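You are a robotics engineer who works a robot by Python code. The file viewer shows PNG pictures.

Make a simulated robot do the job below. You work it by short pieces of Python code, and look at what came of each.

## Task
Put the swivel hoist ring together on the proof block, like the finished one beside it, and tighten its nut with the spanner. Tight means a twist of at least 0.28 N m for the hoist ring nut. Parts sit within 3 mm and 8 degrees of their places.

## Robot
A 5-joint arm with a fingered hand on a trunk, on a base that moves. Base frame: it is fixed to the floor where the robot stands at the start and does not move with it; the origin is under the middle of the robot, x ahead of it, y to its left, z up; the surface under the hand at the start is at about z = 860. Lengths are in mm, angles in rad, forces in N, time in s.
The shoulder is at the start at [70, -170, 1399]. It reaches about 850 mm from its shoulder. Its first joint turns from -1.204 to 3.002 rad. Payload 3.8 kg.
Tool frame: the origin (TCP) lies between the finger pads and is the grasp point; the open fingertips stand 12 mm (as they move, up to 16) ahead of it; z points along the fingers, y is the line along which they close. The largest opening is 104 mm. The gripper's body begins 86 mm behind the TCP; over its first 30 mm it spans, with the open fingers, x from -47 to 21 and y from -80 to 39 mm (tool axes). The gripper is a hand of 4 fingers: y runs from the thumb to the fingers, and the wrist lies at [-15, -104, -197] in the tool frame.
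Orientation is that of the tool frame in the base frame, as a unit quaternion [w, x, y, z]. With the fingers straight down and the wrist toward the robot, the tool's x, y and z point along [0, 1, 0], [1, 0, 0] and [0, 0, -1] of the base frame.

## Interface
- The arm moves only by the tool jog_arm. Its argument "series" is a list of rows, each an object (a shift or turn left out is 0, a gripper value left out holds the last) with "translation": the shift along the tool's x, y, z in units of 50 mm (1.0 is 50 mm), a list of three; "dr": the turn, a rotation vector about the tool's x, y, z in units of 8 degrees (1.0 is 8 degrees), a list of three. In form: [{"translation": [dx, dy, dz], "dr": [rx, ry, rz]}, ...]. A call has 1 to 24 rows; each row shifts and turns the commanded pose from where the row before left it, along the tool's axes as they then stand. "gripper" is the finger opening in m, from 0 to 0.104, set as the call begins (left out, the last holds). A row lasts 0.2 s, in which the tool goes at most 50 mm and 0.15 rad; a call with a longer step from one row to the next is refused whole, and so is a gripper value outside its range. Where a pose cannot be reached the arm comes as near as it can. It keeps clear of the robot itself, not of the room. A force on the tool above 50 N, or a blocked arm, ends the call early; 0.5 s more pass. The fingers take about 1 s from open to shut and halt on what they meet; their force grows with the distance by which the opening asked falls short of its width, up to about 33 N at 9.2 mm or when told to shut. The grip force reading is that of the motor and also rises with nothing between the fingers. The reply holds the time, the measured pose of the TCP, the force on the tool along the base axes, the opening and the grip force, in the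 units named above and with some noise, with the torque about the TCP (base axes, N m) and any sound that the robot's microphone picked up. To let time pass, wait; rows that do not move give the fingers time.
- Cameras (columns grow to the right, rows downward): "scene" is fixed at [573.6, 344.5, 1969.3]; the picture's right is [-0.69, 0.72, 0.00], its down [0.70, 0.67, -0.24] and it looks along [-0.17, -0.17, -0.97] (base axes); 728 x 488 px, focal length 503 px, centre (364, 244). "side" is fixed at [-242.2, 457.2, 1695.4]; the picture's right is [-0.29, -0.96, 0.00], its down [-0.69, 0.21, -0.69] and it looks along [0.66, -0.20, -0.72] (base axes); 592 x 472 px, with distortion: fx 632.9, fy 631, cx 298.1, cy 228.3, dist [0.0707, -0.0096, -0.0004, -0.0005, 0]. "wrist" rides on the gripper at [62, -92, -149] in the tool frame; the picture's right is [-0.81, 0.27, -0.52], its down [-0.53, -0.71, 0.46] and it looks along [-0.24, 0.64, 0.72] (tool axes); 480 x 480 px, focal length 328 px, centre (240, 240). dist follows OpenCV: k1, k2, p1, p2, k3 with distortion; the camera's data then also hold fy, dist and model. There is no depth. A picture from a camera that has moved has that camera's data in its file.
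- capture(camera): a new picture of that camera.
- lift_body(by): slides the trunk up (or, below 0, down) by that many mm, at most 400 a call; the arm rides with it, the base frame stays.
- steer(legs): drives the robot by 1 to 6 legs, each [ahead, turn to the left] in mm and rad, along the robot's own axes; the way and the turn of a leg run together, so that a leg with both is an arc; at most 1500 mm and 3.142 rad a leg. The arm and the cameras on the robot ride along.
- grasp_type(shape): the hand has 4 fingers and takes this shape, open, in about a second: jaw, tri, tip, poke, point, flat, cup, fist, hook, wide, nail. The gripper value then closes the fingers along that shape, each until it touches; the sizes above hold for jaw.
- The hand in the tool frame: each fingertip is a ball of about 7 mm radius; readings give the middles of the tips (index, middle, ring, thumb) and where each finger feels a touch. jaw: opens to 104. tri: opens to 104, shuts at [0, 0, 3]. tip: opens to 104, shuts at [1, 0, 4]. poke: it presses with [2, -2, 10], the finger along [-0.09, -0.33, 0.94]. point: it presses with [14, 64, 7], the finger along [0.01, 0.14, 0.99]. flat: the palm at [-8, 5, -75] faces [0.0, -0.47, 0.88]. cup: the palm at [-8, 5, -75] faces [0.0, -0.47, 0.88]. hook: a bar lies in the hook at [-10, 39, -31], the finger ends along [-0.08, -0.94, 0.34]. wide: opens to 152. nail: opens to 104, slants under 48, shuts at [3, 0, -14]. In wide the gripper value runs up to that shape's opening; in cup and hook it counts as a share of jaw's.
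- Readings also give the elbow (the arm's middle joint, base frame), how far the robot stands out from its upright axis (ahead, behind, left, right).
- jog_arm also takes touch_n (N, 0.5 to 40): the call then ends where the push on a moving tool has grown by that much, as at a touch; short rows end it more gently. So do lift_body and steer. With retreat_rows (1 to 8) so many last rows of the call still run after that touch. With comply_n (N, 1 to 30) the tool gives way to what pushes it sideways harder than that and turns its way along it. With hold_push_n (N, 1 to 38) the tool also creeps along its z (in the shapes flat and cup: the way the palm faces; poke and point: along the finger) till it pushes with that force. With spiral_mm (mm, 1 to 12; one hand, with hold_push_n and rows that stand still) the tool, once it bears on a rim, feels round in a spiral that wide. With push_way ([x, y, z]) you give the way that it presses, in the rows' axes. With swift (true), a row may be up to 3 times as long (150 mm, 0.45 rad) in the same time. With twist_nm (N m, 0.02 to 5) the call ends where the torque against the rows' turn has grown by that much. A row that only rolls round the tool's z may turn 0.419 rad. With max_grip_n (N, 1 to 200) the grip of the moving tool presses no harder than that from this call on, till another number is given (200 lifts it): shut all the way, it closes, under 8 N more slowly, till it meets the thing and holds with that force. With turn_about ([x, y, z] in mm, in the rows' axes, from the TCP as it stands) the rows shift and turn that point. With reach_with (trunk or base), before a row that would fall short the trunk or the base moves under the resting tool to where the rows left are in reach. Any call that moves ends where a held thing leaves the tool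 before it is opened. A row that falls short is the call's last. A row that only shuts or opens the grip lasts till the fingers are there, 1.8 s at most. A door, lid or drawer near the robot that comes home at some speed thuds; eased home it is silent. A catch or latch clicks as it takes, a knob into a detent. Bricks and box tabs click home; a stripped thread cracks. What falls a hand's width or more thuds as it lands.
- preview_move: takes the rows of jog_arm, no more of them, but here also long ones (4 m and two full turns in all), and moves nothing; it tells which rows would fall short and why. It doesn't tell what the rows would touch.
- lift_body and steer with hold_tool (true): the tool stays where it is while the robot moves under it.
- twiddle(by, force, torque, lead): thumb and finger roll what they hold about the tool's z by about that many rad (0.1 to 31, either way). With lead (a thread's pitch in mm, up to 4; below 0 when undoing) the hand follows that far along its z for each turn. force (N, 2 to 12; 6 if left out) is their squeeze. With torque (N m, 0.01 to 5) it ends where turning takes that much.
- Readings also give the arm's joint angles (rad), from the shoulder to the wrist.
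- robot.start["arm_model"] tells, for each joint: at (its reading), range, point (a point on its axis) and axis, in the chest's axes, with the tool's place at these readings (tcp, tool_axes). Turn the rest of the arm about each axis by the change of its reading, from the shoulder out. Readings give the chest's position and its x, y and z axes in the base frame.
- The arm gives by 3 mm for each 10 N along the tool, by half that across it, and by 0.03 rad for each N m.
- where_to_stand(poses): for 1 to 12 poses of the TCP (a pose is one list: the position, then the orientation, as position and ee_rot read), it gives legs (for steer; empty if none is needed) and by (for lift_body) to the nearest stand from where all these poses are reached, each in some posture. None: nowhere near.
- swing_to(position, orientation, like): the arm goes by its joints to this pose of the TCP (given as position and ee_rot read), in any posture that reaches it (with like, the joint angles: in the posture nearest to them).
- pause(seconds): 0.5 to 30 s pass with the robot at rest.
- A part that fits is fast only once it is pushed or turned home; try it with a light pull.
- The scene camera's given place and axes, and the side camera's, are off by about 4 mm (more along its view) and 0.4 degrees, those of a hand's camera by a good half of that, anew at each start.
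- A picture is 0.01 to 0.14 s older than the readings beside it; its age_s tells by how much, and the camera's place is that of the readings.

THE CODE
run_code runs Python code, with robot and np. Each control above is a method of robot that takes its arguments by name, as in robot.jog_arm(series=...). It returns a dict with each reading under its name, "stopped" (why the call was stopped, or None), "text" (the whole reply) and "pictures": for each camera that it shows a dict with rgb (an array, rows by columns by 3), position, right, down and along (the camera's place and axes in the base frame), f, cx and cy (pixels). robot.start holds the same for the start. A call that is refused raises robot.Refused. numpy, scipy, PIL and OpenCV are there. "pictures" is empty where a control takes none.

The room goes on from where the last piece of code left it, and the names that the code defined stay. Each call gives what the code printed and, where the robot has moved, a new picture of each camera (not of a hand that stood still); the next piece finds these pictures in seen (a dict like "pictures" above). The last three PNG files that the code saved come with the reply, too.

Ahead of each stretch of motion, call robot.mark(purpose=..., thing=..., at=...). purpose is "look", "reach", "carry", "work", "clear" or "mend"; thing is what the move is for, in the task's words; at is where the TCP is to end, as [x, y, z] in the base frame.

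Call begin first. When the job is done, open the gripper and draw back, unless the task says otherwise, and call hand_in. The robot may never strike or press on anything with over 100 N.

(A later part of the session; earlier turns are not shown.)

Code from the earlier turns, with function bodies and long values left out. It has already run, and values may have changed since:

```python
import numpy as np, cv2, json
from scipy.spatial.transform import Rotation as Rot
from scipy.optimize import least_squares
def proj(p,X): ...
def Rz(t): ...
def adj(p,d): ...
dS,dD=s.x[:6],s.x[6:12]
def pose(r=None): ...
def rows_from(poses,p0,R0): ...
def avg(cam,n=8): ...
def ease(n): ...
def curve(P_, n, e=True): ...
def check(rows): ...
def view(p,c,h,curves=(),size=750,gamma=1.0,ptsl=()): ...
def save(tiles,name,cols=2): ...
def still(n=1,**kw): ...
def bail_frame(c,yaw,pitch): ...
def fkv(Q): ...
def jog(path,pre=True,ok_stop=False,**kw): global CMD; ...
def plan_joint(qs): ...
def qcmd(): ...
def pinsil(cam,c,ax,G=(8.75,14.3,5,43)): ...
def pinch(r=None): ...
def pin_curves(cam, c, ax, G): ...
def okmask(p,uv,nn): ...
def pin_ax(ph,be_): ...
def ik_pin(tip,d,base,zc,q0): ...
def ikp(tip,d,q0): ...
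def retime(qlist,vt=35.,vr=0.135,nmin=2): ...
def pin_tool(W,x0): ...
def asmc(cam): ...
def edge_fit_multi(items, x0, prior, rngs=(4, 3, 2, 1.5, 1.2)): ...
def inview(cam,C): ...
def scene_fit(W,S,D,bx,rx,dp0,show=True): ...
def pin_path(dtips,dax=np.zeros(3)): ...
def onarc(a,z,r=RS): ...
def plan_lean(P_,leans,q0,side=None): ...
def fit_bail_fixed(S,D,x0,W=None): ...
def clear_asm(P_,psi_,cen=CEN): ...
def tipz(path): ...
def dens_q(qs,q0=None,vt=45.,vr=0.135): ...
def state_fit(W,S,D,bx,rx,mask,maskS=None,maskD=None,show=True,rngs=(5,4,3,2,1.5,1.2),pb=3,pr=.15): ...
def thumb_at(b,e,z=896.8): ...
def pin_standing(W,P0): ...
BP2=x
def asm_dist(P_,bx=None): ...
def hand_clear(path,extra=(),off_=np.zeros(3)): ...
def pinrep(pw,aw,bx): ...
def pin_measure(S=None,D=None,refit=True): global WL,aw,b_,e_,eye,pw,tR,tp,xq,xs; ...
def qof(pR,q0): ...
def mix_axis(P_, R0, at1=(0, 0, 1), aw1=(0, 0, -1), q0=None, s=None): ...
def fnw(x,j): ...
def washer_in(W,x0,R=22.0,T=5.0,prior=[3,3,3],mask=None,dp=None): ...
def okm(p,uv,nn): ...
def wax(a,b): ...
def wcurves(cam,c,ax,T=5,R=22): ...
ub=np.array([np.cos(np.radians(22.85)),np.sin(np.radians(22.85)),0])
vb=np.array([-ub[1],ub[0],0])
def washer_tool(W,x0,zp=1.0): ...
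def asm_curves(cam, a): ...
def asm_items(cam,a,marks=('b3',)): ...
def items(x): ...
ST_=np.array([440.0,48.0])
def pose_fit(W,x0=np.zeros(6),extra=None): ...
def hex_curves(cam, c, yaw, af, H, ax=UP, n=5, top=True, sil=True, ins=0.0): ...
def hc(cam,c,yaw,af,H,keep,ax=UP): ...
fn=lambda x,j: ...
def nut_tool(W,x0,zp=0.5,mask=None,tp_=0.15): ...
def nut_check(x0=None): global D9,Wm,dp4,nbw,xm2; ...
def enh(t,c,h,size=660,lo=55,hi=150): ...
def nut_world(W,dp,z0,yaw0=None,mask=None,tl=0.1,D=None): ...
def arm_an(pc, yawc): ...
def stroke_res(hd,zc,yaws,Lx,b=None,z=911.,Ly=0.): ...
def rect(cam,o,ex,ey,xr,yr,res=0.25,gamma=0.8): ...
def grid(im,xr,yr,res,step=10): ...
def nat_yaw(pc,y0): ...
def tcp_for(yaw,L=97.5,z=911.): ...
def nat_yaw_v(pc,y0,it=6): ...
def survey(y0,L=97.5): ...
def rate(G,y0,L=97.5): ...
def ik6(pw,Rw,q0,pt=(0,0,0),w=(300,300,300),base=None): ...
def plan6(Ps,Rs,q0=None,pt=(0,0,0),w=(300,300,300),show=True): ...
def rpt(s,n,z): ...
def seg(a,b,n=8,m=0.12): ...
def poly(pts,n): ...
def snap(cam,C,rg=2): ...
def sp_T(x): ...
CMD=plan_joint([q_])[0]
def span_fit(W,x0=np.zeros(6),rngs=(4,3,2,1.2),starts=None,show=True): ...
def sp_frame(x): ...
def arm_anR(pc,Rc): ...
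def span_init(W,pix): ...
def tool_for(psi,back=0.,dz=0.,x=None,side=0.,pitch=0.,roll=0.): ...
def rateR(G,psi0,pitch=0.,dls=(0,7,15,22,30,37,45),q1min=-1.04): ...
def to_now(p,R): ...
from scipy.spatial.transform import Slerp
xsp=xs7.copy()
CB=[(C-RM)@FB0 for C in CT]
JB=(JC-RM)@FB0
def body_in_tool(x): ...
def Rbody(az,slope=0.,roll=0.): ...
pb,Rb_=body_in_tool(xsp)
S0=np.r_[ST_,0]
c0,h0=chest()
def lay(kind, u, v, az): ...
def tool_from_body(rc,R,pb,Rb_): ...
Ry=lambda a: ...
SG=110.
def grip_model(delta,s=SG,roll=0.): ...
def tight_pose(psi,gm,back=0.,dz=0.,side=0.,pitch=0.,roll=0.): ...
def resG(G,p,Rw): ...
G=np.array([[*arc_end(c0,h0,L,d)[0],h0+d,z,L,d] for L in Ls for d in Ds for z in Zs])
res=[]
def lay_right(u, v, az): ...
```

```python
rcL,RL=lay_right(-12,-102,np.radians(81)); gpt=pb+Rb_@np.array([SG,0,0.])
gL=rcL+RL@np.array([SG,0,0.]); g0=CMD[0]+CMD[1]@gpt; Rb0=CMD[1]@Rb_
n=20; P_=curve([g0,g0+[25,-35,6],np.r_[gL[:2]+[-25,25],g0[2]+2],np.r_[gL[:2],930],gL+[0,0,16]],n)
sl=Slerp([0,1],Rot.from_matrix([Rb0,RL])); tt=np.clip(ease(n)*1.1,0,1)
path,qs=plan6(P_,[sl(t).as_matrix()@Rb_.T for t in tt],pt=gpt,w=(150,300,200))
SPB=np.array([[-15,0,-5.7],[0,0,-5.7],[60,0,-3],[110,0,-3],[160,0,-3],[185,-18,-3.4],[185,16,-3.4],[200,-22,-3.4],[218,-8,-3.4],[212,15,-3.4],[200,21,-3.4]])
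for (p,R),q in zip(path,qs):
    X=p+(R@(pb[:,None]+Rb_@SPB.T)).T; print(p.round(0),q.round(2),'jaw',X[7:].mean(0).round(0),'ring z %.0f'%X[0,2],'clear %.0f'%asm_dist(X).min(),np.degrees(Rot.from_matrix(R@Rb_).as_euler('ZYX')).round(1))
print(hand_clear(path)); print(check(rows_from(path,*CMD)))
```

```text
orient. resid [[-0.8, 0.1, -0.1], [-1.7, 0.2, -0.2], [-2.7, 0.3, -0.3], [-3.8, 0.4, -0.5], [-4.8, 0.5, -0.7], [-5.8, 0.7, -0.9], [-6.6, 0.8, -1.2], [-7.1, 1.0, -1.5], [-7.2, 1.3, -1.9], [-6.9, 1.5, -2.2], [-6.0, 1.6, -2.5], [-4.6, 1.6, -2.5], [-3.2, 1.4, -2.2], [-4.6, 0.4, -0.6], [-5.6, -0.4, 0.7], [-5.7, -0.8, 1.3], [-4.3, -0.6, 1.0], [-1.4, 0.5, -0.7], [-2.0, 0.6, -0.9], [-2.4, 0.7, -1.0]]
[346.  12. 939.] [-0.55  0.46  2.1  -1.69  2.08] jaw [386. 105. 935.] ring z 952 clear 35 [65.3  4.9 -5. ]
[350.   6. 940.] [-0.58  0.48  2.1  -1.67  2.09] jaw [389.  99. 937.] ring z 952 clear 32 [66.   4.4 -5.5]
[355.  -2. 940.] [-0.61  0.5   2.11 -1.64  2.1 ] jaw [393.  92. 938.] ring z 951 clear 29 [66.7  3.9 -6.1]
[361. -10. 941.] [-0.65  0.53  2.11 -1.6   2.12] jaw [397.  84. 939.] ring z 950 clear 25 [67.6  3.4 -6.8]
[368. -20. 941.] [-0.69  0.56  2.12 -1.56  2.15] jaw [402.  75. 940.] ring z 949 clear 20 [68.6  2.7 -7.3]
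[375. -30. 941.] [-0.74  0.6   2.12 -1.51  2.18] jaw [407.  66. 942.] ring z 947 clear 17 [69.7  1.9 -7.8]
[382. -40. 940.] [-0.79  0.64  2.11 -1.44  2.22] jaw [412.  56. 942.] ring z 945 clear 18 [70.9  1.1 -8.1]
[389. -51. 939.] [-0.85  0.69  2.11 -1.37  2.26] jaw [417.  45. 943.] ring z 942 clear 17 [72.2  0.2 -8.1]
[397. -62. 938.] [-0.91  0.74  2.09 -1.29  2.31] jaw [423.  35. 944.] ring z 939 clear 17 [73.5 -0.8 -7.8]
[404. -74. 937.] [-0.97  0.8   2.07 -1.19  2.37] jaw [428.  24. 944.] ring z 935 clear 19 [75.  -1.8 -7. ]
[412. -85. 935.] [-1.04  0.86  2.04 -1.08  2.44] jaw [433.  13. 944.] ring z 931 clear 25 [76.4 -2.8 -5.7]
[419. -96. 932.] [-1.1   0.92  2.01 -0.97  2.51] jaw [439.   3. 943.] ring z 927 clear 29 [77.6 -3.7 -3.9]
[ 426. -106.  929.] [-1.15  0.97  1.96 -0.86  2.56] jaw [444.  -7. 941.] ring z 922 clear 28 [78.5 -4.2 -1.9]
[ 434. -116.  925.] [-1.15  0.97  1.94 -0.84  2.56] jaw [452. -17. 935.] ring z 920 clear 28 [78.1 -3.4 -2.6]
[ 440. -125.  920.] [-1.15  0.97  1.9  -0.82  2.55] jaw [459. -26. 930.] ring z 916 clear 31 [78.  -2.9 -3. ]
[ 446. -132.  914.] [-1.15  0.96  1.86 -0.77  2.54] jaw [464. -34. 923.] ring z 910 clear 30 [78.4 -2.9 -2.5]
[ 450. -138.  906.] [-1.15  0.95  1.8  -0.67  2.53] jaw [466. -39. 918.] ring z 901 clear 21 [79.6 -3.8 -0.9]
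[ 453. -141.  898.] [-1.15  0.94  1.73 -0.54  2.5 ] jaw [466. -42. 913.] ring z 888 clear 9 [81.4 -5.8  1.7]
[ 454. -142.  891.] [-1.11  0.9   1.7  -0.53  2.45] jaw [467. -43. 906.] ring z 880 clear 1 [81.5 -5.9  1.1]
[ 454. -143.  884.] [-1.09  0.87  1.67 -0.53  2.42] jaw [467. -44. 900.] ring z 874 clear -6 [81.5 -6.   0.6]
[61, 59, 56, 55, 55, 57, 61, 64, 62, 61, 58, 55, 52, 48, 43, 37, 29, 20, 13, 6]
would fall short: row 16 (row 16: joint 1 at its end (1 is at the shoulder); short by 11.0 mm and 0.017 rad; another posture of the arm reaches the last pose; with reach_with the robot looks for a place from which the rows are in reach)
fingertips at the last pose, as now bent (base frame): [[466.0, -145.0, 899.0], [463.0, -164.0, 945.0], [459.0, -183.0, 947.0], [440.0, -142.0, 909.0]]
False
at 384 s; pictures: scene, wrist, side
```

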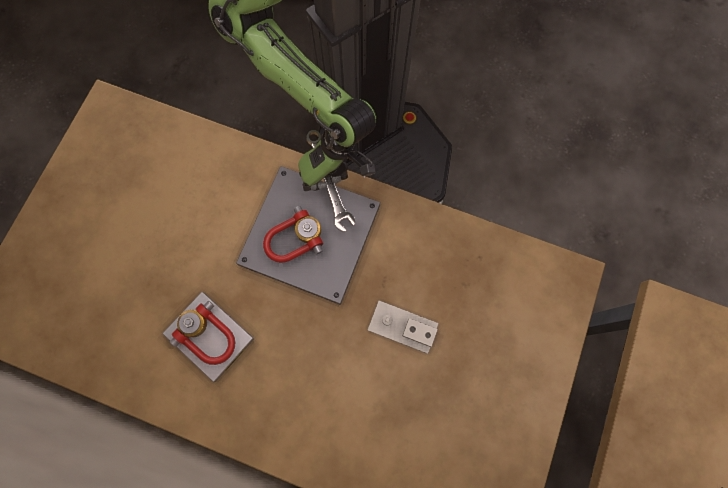

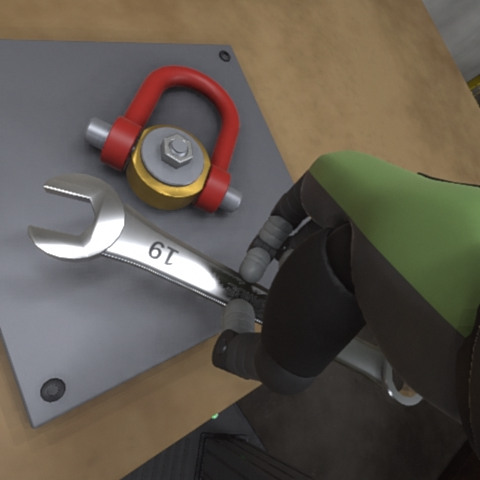

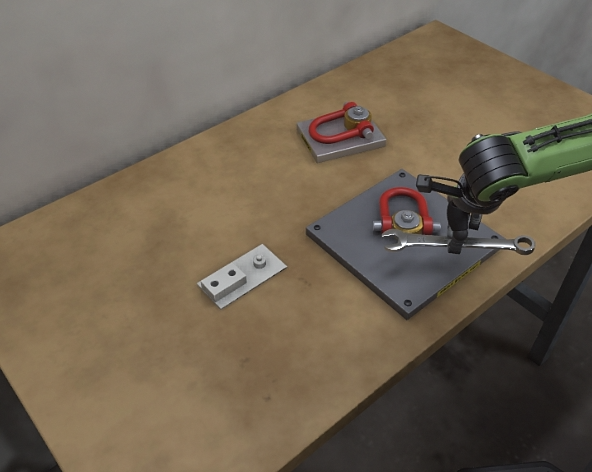

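```python
from math import comb
def bez(Qc,t): k=len(Qc)-1; return sum(comb(k,i)*((1-t)**(k-i)*t**i)[:,None]*Qc[i] for i in range(k+1))
def env_dist(X):
    X=np.atleast_2d(X); d=X-S0; uu=np.abs(d@ub)-124; vv=np.abs(d@vb)-124; hz=np.hypot(np.maximum(uu,0),np.maximum(vv,0)); zz=X[:,2]-879.6
    blk=np.where(hz>0,np.hypot(hz,np.maximum(zz,0)),zz); Y=X.copy()
    c,e2,b2=bail_frame([BP2[0],BP2[1],896.5],BP2[2],np.arcsin(.094)); dd=X-c; ee=dd@e2; bb_=dd@b2; nn=dd@np.cross(e2,b2)
    box=lambda a,b: np.hypot(np.maximum(a,0),np.maximum(b,0))+np.minimum(np.maximum(a,b),0)
    tube=np.where(bb_>65,np.hypot(np.hypot(ee,bb_-65)-35,nn),np.sqrt((np.abs(ee)-35)**2+nn**2+np.minimum(bb_,0)**2))-7.5
    rr=np.hypot(bb_,nn); rad=np.linalg.norm(X[:,:2]-ST_,axis=1)
    asm=np.min([tube,box(np.abs(np.abs(ee)-35)-8,rr-16.7),box(np.abs(ee)-58,rr-8.5),box(rad-28,X[:,2]-914),box(rad-10,X[:,2]-928)],0)
    return asm,np.minimum(blk,X[:,2]-859.6)
q0=qcmd(); pL,RwL=tool_from_body(rcL,RL,pb,Rb_)
qL,eL,_=ik6(gL+[0,0,12],RwL,np.array([-1.05,0.8,1.6,-0.5,2.3]),pt=gpt,w=(150,300,200)); print(qL,eL)
SPT=(pb[:,None]+Rb_@SPB.T).T; tg=np.linspace(0,1,25)
def evalq(Q):
    P_,R,_=fkv(Q); P_=P_@Rz(h0).T+c0; R=Rz(h0)@R; X=P_[:,None]+np.einsum('nij,kj->nki',R,SPT); a,b=env_dist(X.reshape(-1,3))
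    return P_,R,a.reshape(len(Q),-1).min(1),b.reshape(len(Q),-1).min(1),Rot.from_matrix(R@Rb_).as_euler('ZYX')
def cost(x):
    Q=bez(np.array([q0,x[:5],x[5:],qL]),tg); P_,R,a,b,E=evalq(Q)
    return np.r_[np.maximum(19-a,0),np.maximum(np.minimum(25,9+60*(1-tg))-b,0),300*np.maximum(-1.075-Q[:,0],0),0.25*np.diff(P_,2,axis=0).ravel(),0.12*np.diff(P_,axis=0).ravel(),60*np.diff(E,axis=0).ravel(),20*np.diff(Q,2,axis=0).ravel()]
s=least_squares(cost,np.r_[q0+(qL-q0)/3,q0+(qL-q0)*2/3]); x=s.x
Q=retime([q0,x[:5],x[5:],qL],vt=13.,vr=0.03); P_,R,a,b,E=evalq(Q)
for i in range(len(Q)): print(P_[i].round(0),Q[i].round(2),'asm %.0f floor %.0f'%(a[i],b[i]),np.degrees(E[i]).round(1))
path=plan_joint(Q); print(len(path),check(rows_from(path,*CMD)))
```

```text
[-1.07  0.86  1.66 -0.53  2.39] [-2.69  0.7  -1.09]
[345.  10. 939.] [-0.57  0.46  2.1  -1.68  2.09] asm 35 floor 55 [65.2  4.3 -4.9]
[349.   1. 940.] [-0.61  0.49  2.12 -1.64  2.12] asm 32 floor 58 [65.6  3.4 -5.3]
[354.  -8. 941.] [-0.65  0.51  2.13 -1.6   2.15] asm 31 floor 60 [66.1  2.5 -5.7]
[358. -17. 942.] [-0.7   0.54  2.14 -1.56  2.18] asm 26 floor 62 [66.6  1.6 -6. ]
[363. -27. 942.] [-0.74  0.58  2.14 -1.52  2.22] asm 23 floor 64 [67.2  0.8 -6.3]
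[369. -38. 942.] [-0.79  0.61  2.14 -1.46  2.26] asm 23 floor 65 [67.7 -0.  -6.6]
[375. -48. 941.] [-0.84  0.65  2.13 -1.41  2.3 ] asm 22 floor 65 [68.3 -0.7 -6.7]
[382. -58. 940.] [-0.88  0.69  2.12 -1.35  2.34] asm 20 floor 64 [68.8 -1.3 -6.8]
[389. -68. 937.] [-0.92  0.72  2.1  -1.29  2.38] asm 19 floor 61 [69.3 -1.8 -6.7]
[397. -77. 934.] [-0.96  0.76  2.08 -1.23  2.42] asm 21 floor 58 [69.8 -2.3 -6.6]
[406. -86. 929.] [-0.99  0.79  2.05 -1.17  2.45] asm 24 floor 55 [70.4 -2.6 -6.4]
[414. -95. 925.] [-1.01  0.81  2.01 -1.1   2.47] asm 19 floor 50 [71.  -2.9 -6.1]
[ 423. -103.  920.] [-1.03  0.84  1.97 -1.03  2.49] asm 19 floor 45 [71.7 -3.2 -5.6]
[ 431. -111.  914.] [-1.05  0.85  1.93 -0.96  2.5 ] asm 20 floor 42 [72.6 -3.4 -5.1]
[ 439. -118.  908.] [-1.06  0.87  1.88 -0.89  2.51] asm 22 floor 37 [73.7 -3.7 -4.4]
[ 445. -124.  902.] [-1.07  0.87  1.83 -0.81  2.5 ] asm 20 floor 31 [75.  -4.  -3.5]
[ 450. -129.  897.] [-1.08  0.88  1.79 -0.75  2.48] asm 19 floor 26 [76.2 -4.3 -2.8]
[ 452. -133.  893.] [-1.08  0.88  1.75 -0.69  2.47] asm 18 floor 23 [77.4 -4.7 -2. ]
[ 454. -136.  889.] [-1.08  0.87  1.73 -0.64  2.45] asm 19 floor 20 [78.6 -5.  -1.3]
[ 455. -139.  886.] [-1.08  0.87  1.7  -0.6   2.43] asm 20 floor 17 [79.6 -5.3 -0.7]
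[ 455. -141.  883.] [-1.07  0.86  1.68 -0.56  2.41] asm 21 floor 14 [80.6 -5.7 -0.1]
[ 454. -143.  880.] [-1.07  0.86  1.66 -0.53  2.39] asm 22 floor 10 [81.5 -6.   0.4]
22 True
at 384 s; pictures: scene, wrist, side
```

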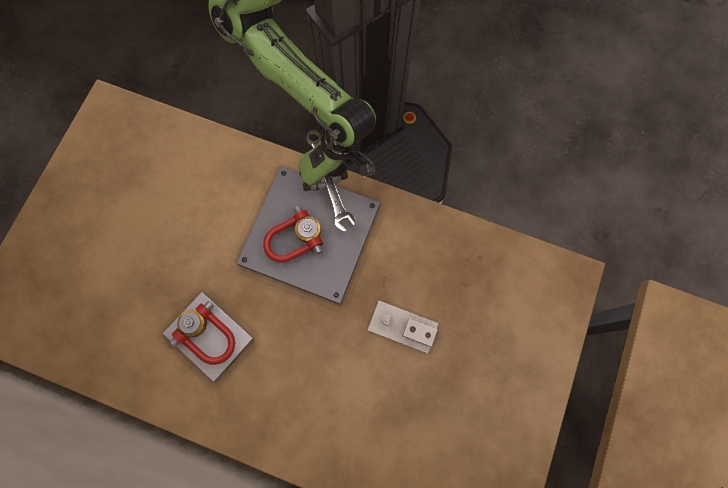

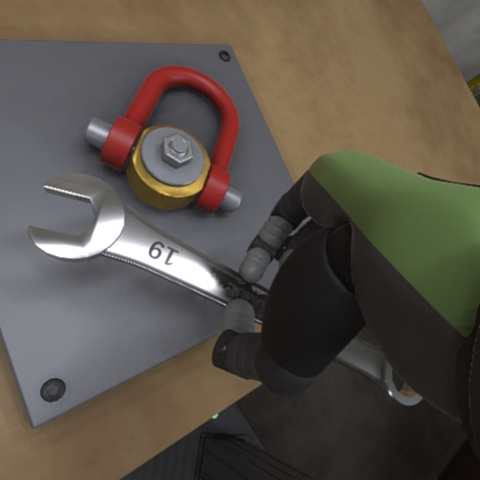

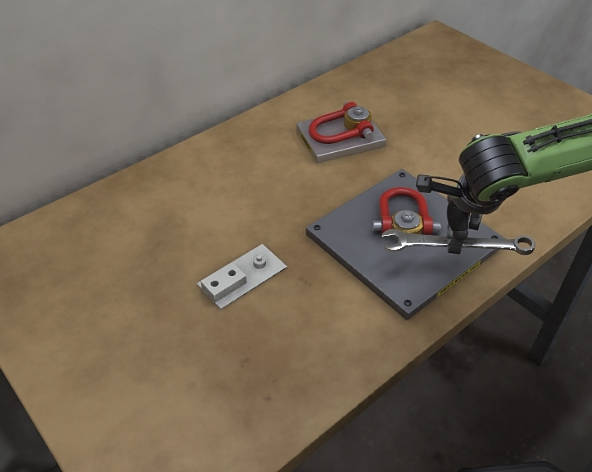

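```python
robot.mark(purpose='mend',thing='spanner',at=[float(v) for v in pL])
r=jog(path)
W=avg('wrist',6); xs8,im=span_fit(W,xsp); save([im],'a.png',1)
p_,R_=pose(); pb8,Rb8=body_in_tool(xs8); X=p_+(R_@(pb8[:,None]+Rb8@SPB.T)).T; print(X.round(0),env_dist(X)[1].round(1),np.degrees(Rot.from_matrix(R_@Rb8).as_euler('ZYX')))
```

```text
clock: 388.6 | position: [451.5, -142.5, 887.7] | force: [-0.4, 0.2, -1.7] | ft_torque: [0.04, 0.03, 0.0] | grip_width: 10.4 | gripper_force: 9.7 | fingertips: [[3.1, 13.0, -12.9], [-7.5, -1.9, -58.7], [-26.1, -4.3, -64.3], [2.4, -14.8, -13.3]] | touch: [[3.4, 9.0, -12.9], -, -, [-1.9, -9.4, -7.8]] | joint angles: [-1.096, 0.878, 0.0, 1.7, 0.0, -0.567, 2.423]
   cmd [ 454.48 -142.54  880.41] fk [ 451.14 -142.77  887.09] yaw -8.9
spanner shift [-4.6  -3.99 -0.29] roll,pitch,yaw [-6.44 -0.88 -4.94] rms 0.69 jaw centre [ 89.96 -13.99  -9.94] ring [-110.35    1.89  -19.55]
[[ 431. -265.  870.]
 [ 433. -251.  873.]
 [ 441. -193.  888.]
 [ 448. -145.  898.]
 [ 454.  -96.  908.]
 [ 475.  -73.  909.]
 [ 442.  -70.  915.]
 [ 481.  -59.  911.]
 [ 470.  -40.  917.]
 [ 446.  -44.  920.]
 [ 439.  -55.  919.]] [10.5 13.5 28.  38.  31.4 29.4 35.4 31.7 37.7 40.6 39.2] [ 82.41 -11.5   10.35]
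at 389 s; pictures: scene, wrist, side, a.png
```

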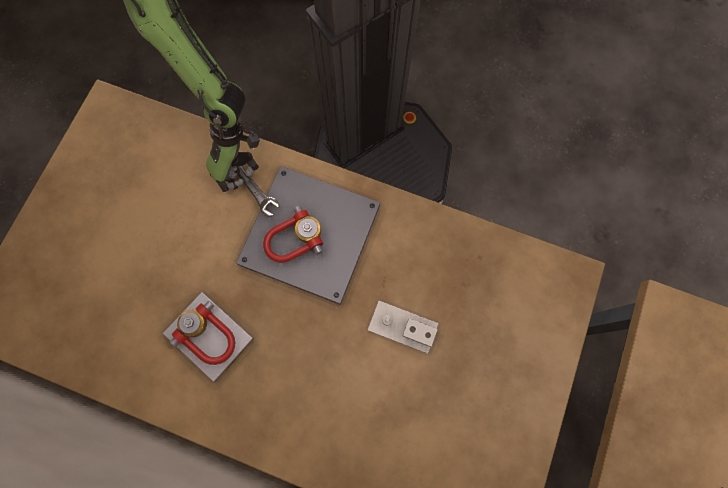

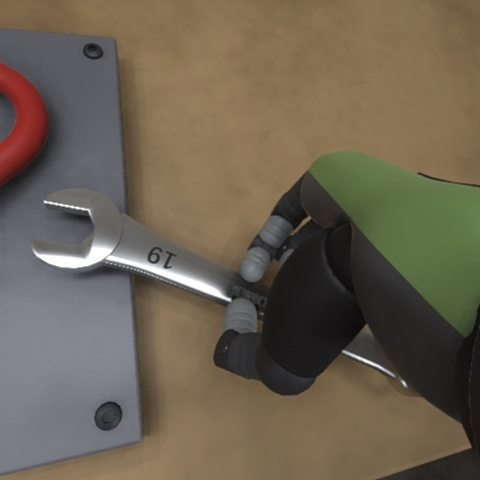

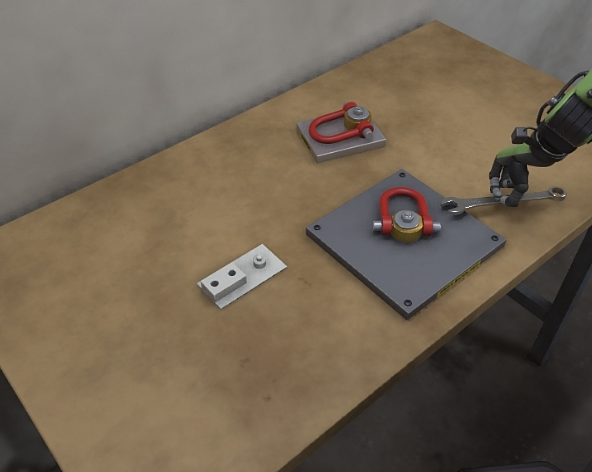

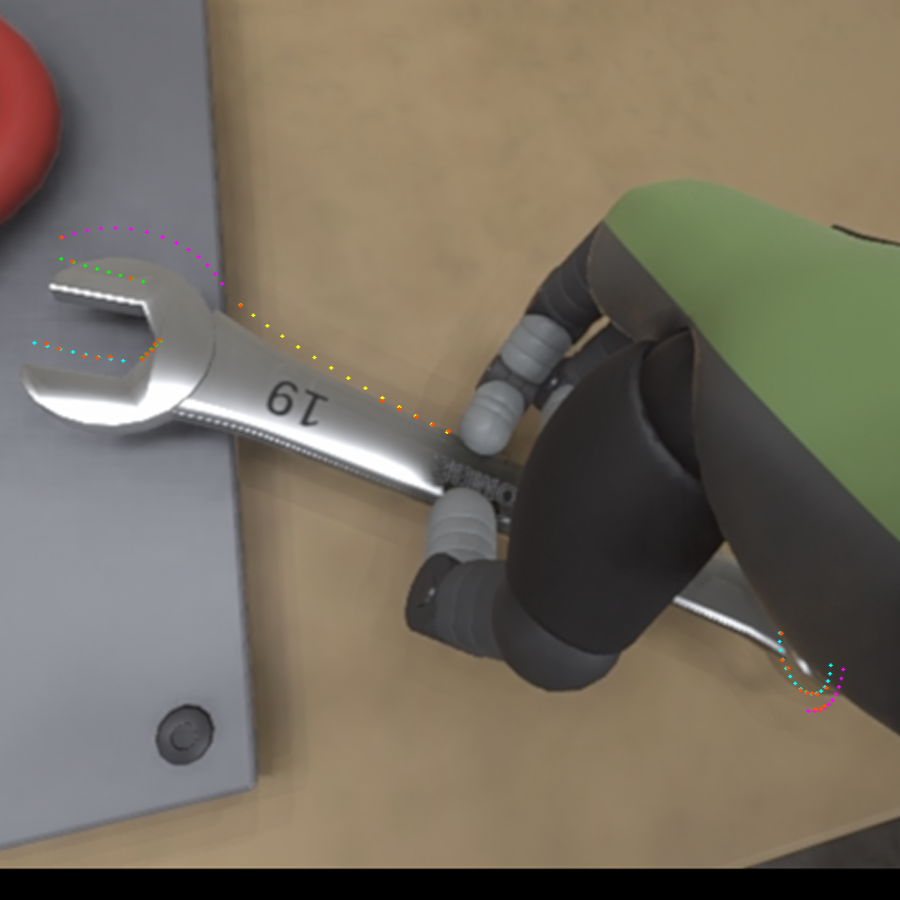

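```python
x0_=span_init(W,{'farV':(146,302),'farT':(50,285),'apex':(162,340),'nearV':(132,377),'nearT':(22,368)})
xs8,im=span_fit(W,x0_,rngs=(3,2,1.2)); save([im],'a.png',1)
p_,R_=pose(); pb8,Rb8=body_in_tool(xs8); X=p_+(R_@(pb8[:,None]+Rb8@SPB.T)).T; print(X.round(0),env_dist(X)[1].round(1),np.degrees(Rot.from_matrix(R_@Rb8).as_euler('ZYX')))
Sx=adj(avg('scene'),dS); Dx=adj(avg('side'),dD)
CW=[p_+(R_@(pb8[:,None]+Rb8@C.T)).T for C in CB]
save([view(Sx,proj(Sx,p_)[0],60,CW,size=800),view(Dx,proj(Dx,p_)[0],80,CW,size=800)],'b.png')
```

```text
init [-1.85  0.53  1.21] [ -9.99 -10.04  -5.68] 2.1517579294349924
spanner shift [-0.59 -1.36  0.99] roll,pitch,yaw [-10.66 -11.68  -4.47] rms 0.36 jaw centre [92.03 -8.81  8.77] ring [-103.26    1.2   -38.48]
[[ 438. -266.  892.]
 [ 440. -251.  892.]
 [ 446. -191.  895.]
 [ 451. -141.  896.]
 [ 456.  -92.  897.]
 [ 476.  -69.  894.]
 [ 443.  -65.  898.]
 [ 482.  -54.  894.]
 [ 470.  -35.  896.]
 [ 446.  -38.  898.]
 [ 439.  -50.  899.]] [32.1 32.3 35.7 36.3 20.1 14.8 18.6 14.6 16.3 18.8 19.3] [84.23 -0.69  6.35]
at 389 s; pictures: a.png, b.png
```

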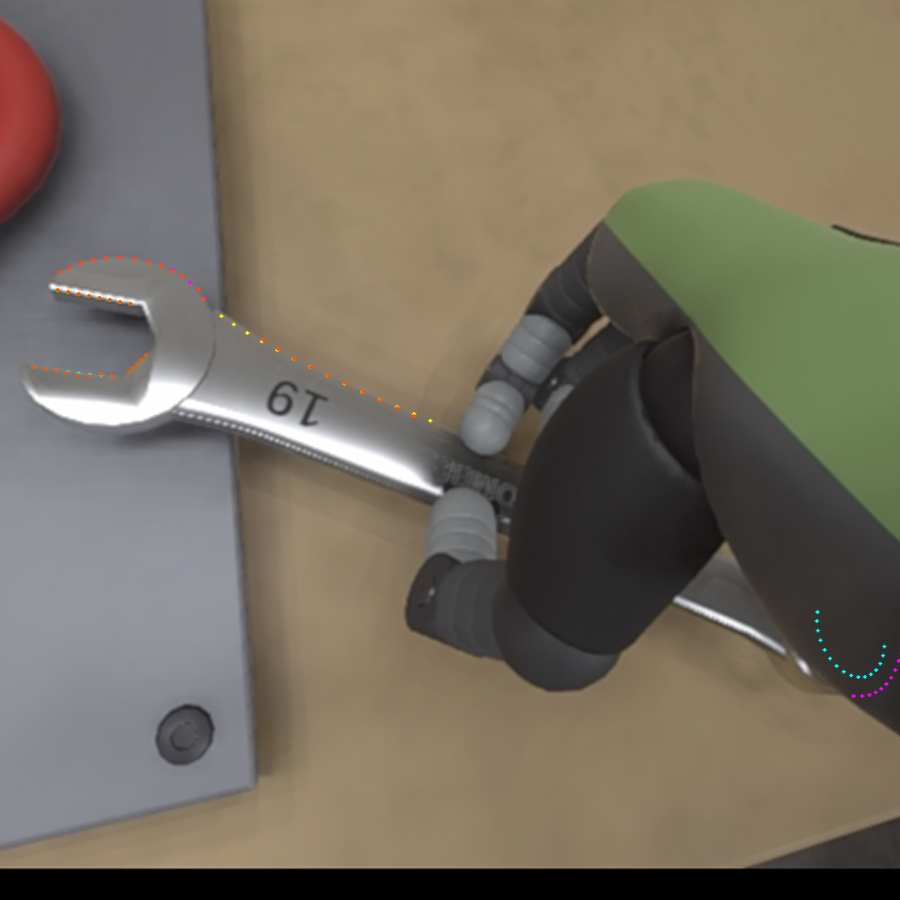

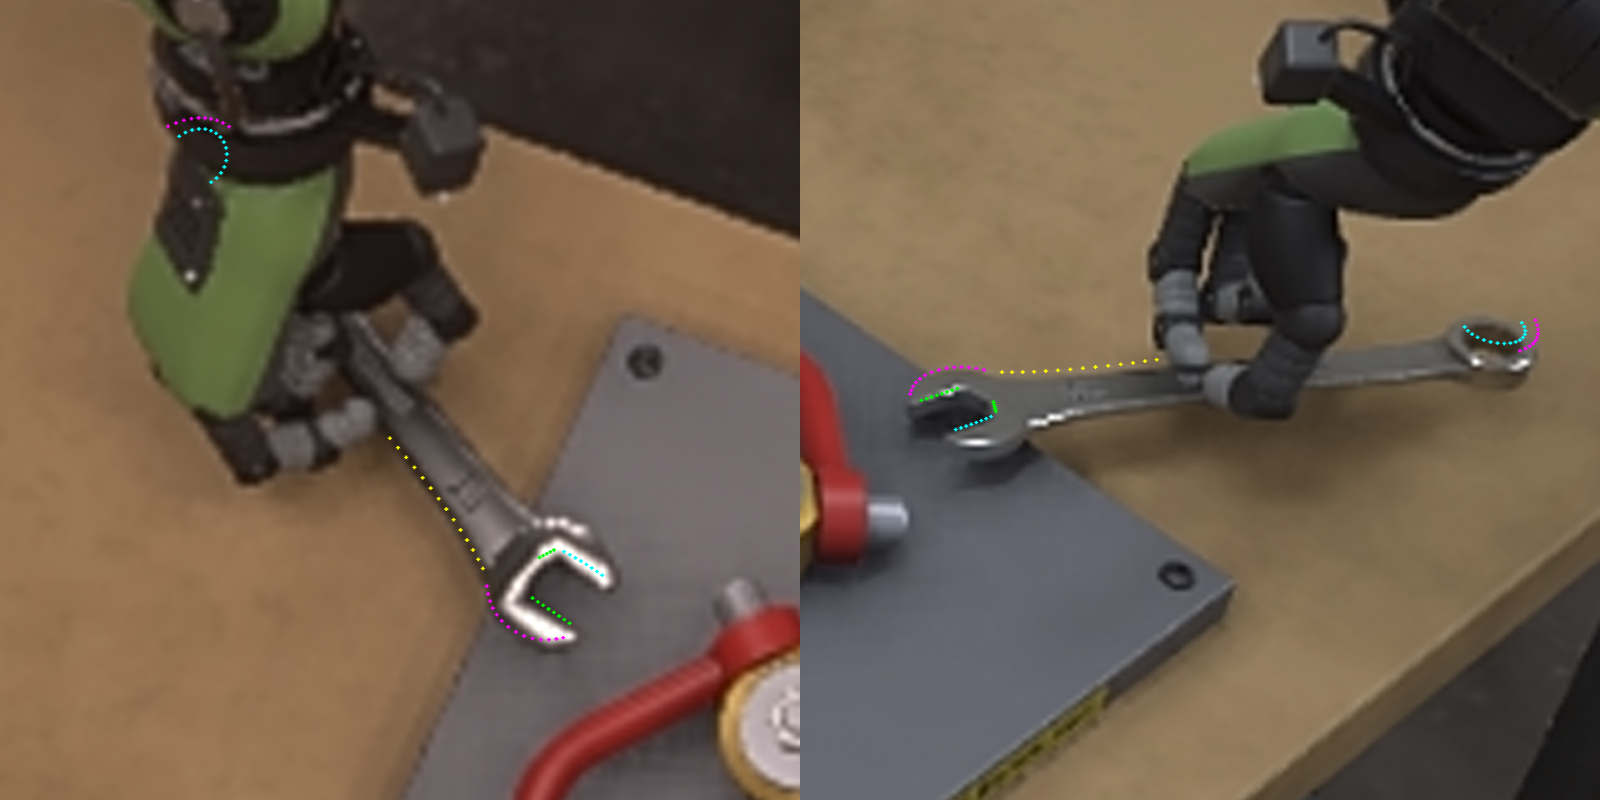

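```python
Ps=[CMD[0]+np.array([0,0,-12.5])*t for t in (0.3,0.6,0.85,1.0)]
path,qs=plan6(Ps,[CMD[1]]*4,w=(150,300,200))
r=jog(path,ok_stop=True,touch_n=2.5)
W=avg('wrist',4); Dx=adj(avg('side'),dD); p_,R_=pose()
save([view(W,(235,280),215,size=800),view(Dx,proj(Dx,p_)[0],80,size=800)],'b.png')
```

```text
orient. resid [[-0.2, 0.0, -0.1], [-0.4, 0.1, -0.1], [-0.5, 0.1, -0.2], [-0.6, 0.1, -0.2]]
clock: 389.8 | position: [449.2, -143.1, 874.8] | force: [0.1, 0.4, -2.1] | ft_torque: [0.02, 0.03, 0.03] | grip_width: 10.3 | gripper_force: 9.8 | fingertips: [[3.3, 12.9, -12.1], [-7.5, -1.9, -58.7], [-26.1, -4.3, -64.3], [0.7, -15.5, -14.9]] | touch: [[2.6, 8.9, -11.0], -, -, [-2.4, -10.0, -6.6]] | joint angles: [-1.051, 0.826, 0.0, 1.656, 0.0, -0.552, 2.363]
   cmd [ 454.48 -142.54  867.91] fk [ 449.91 -142.91  875.28] yaw -8.9
at 390 s; pictures: scene, wrist, side, b.png
```

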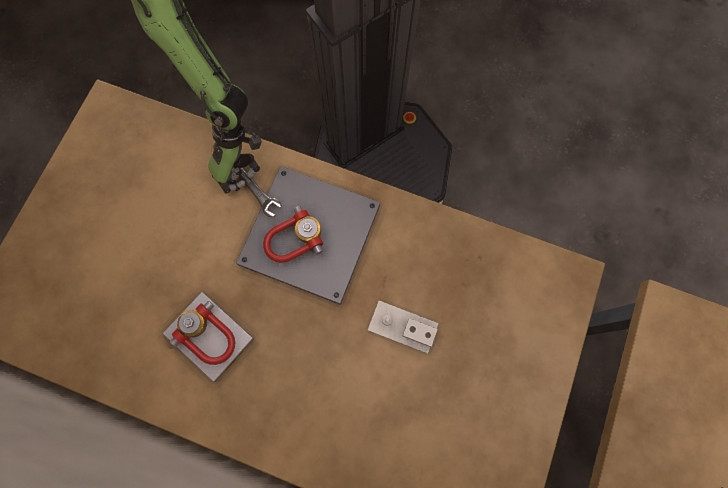

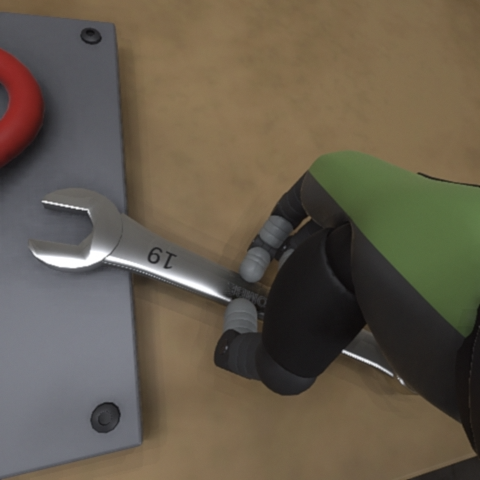

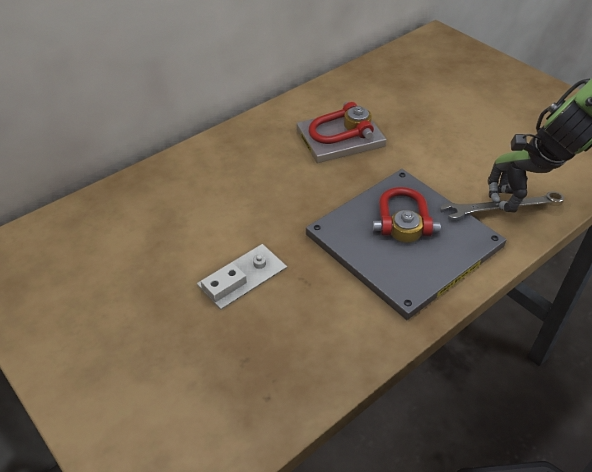

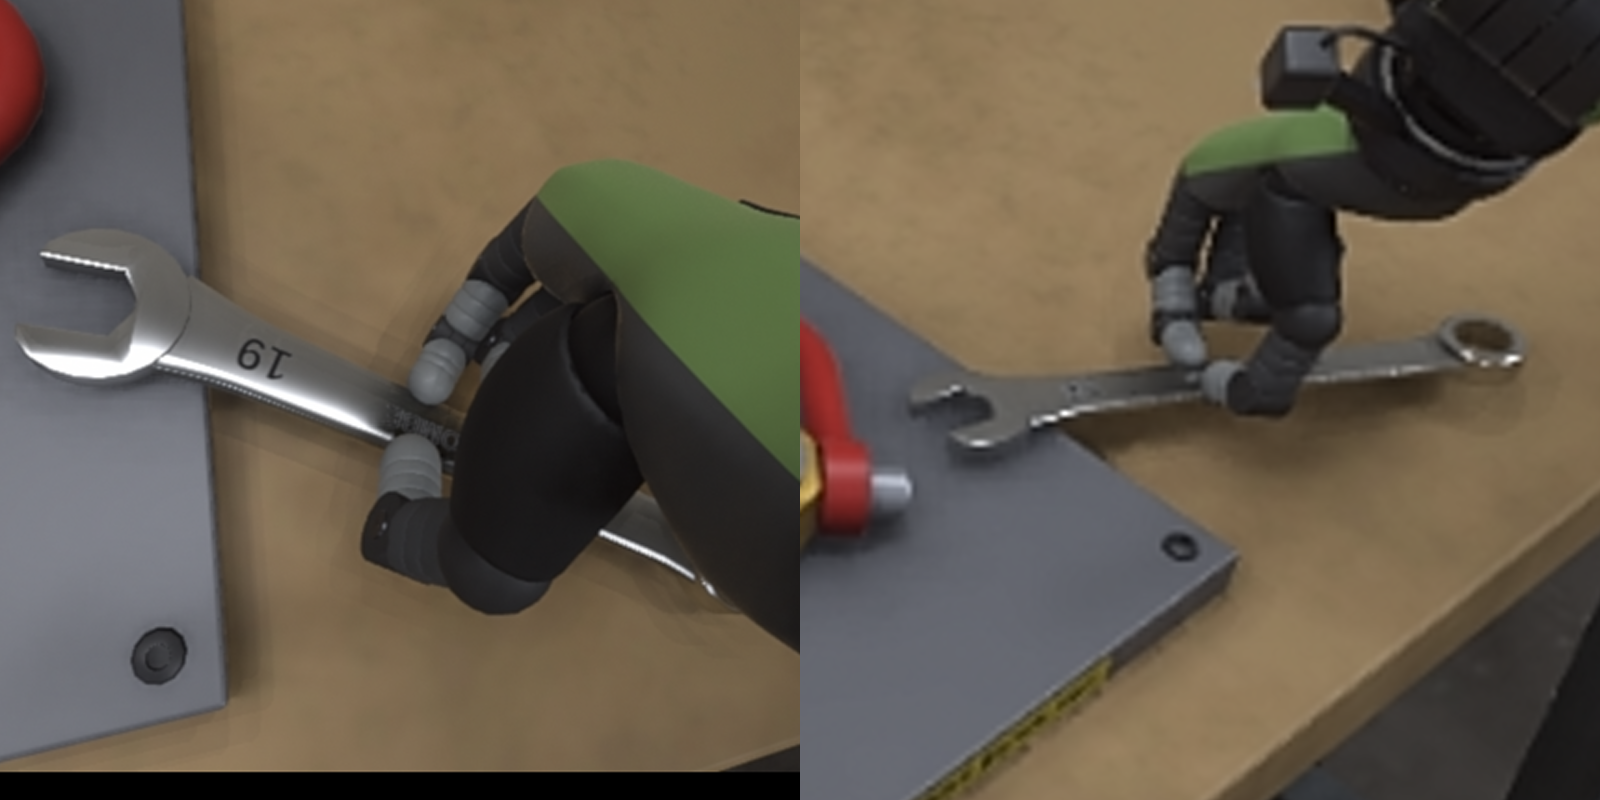

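```python
Ps=[CMD[0]+np.array([0,0,-6.5])*t for t in (0.4,0.75,1.0)]
path,qs=plan6(Ps,[CMD[1]]*3,w=(150,300,200))
r=jog(path,ok_stop=True,touch_n=2.5)
W=avg('wrist',4); Dx=adj(avg('side'),dD); p_,R_=pose()
save([view(W,(235,280),215,size=800),view(Dx,proj(Dx,p_)[0],80,size=800)],'b.png')
```

```text
orient. resid [[-0.1, 0.0, -0.0], [-0.2, 0.0, -0.1], [-0.2, 0.0, -0.1]]
clock: 391.2 | position: [451.3, -143.2, 869.5] | force: [-0.9, -0.1, -0.8] | ft_torque: [0.02, 0.0, -0.01] | grip_width: 11.1 | gripper_force: 9.8 | fingertips: [[2.6, 12.6, -13.6], [-7.5, -1.9, -58.7], [-26.1, -4.3, -64.3], [1.4, -14.8, -13.7]] | touch: [[3.2, 8.5, -11.8], -, -, [-0.7, -10.5, -6.7]] | joint angles: [-1.03, 0.805, 0.0, 1.639, 0.0, -0.555, 2.335] | stopped in row 3: the force on the tool changed by as much as was asked; the commanded pose now lies on the row's line, as far along as the tool got
   cmd [ 454.48 -142.54  867.91] fk [ 450.15 -142.52  870.22] yaw -8.9
at 391 s; pictures: scene, wrist, side, b.png
```

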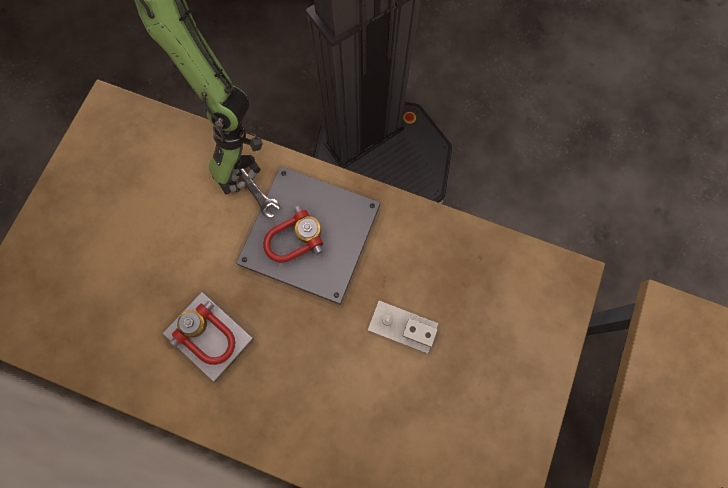

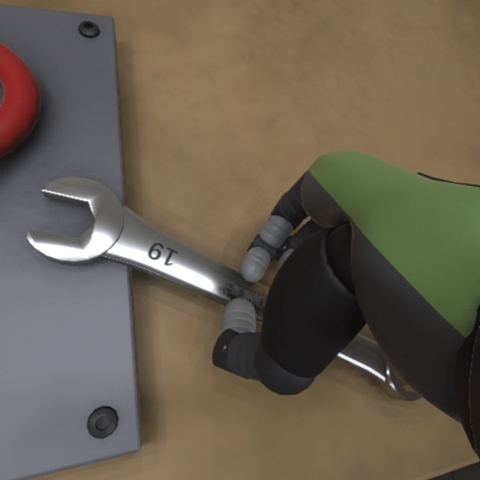

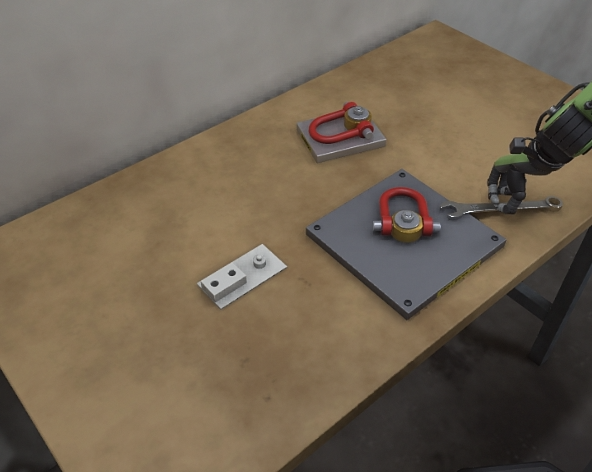

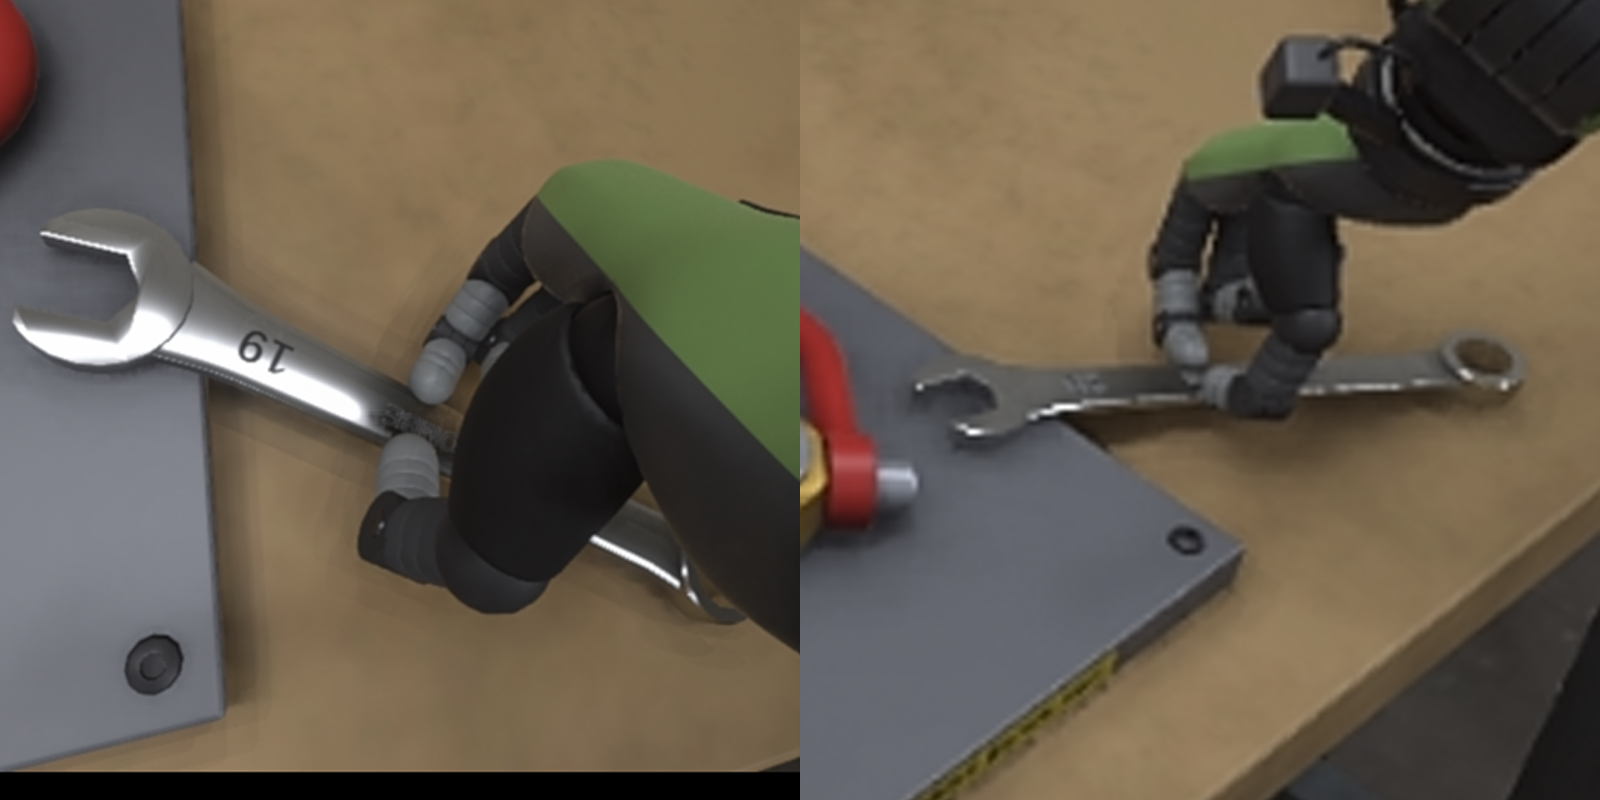

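```python
r=still(2,gripper=0.040)
W=avg('wrist',8); Dx=adj(avg('side'),dD); Sx=adj(avg('scene'),dS); p_,R_=pose()
save([view(W,(235,280),215,size=900),view(Dx,proj(Dx,p_)[0],80,size=900)],'b.png')
```

```text
clock: 392.5 | position: [451.4, -143.3, 869.4] | force: [-0.6, 0.5, 0.0] | mean force: [0.08, -0.1, -0.57] | ft_torque: [-0.01, 0.0, -0.01] | grip_width: 41.7 | gripper_force: 0.1 | fingertips: [[2.0, 27.1, -13.9], [-7.9, -4.7, -47.5], [-25.0, -7.5, -55.9], [0.9, -27.7, -14.6]] | joint angles: [-1.03, 0.805, 0.0, 1.637, 0.0, -0.553, 2.334]
at 393 s; pictures: scene, wrist, side, b.png
```

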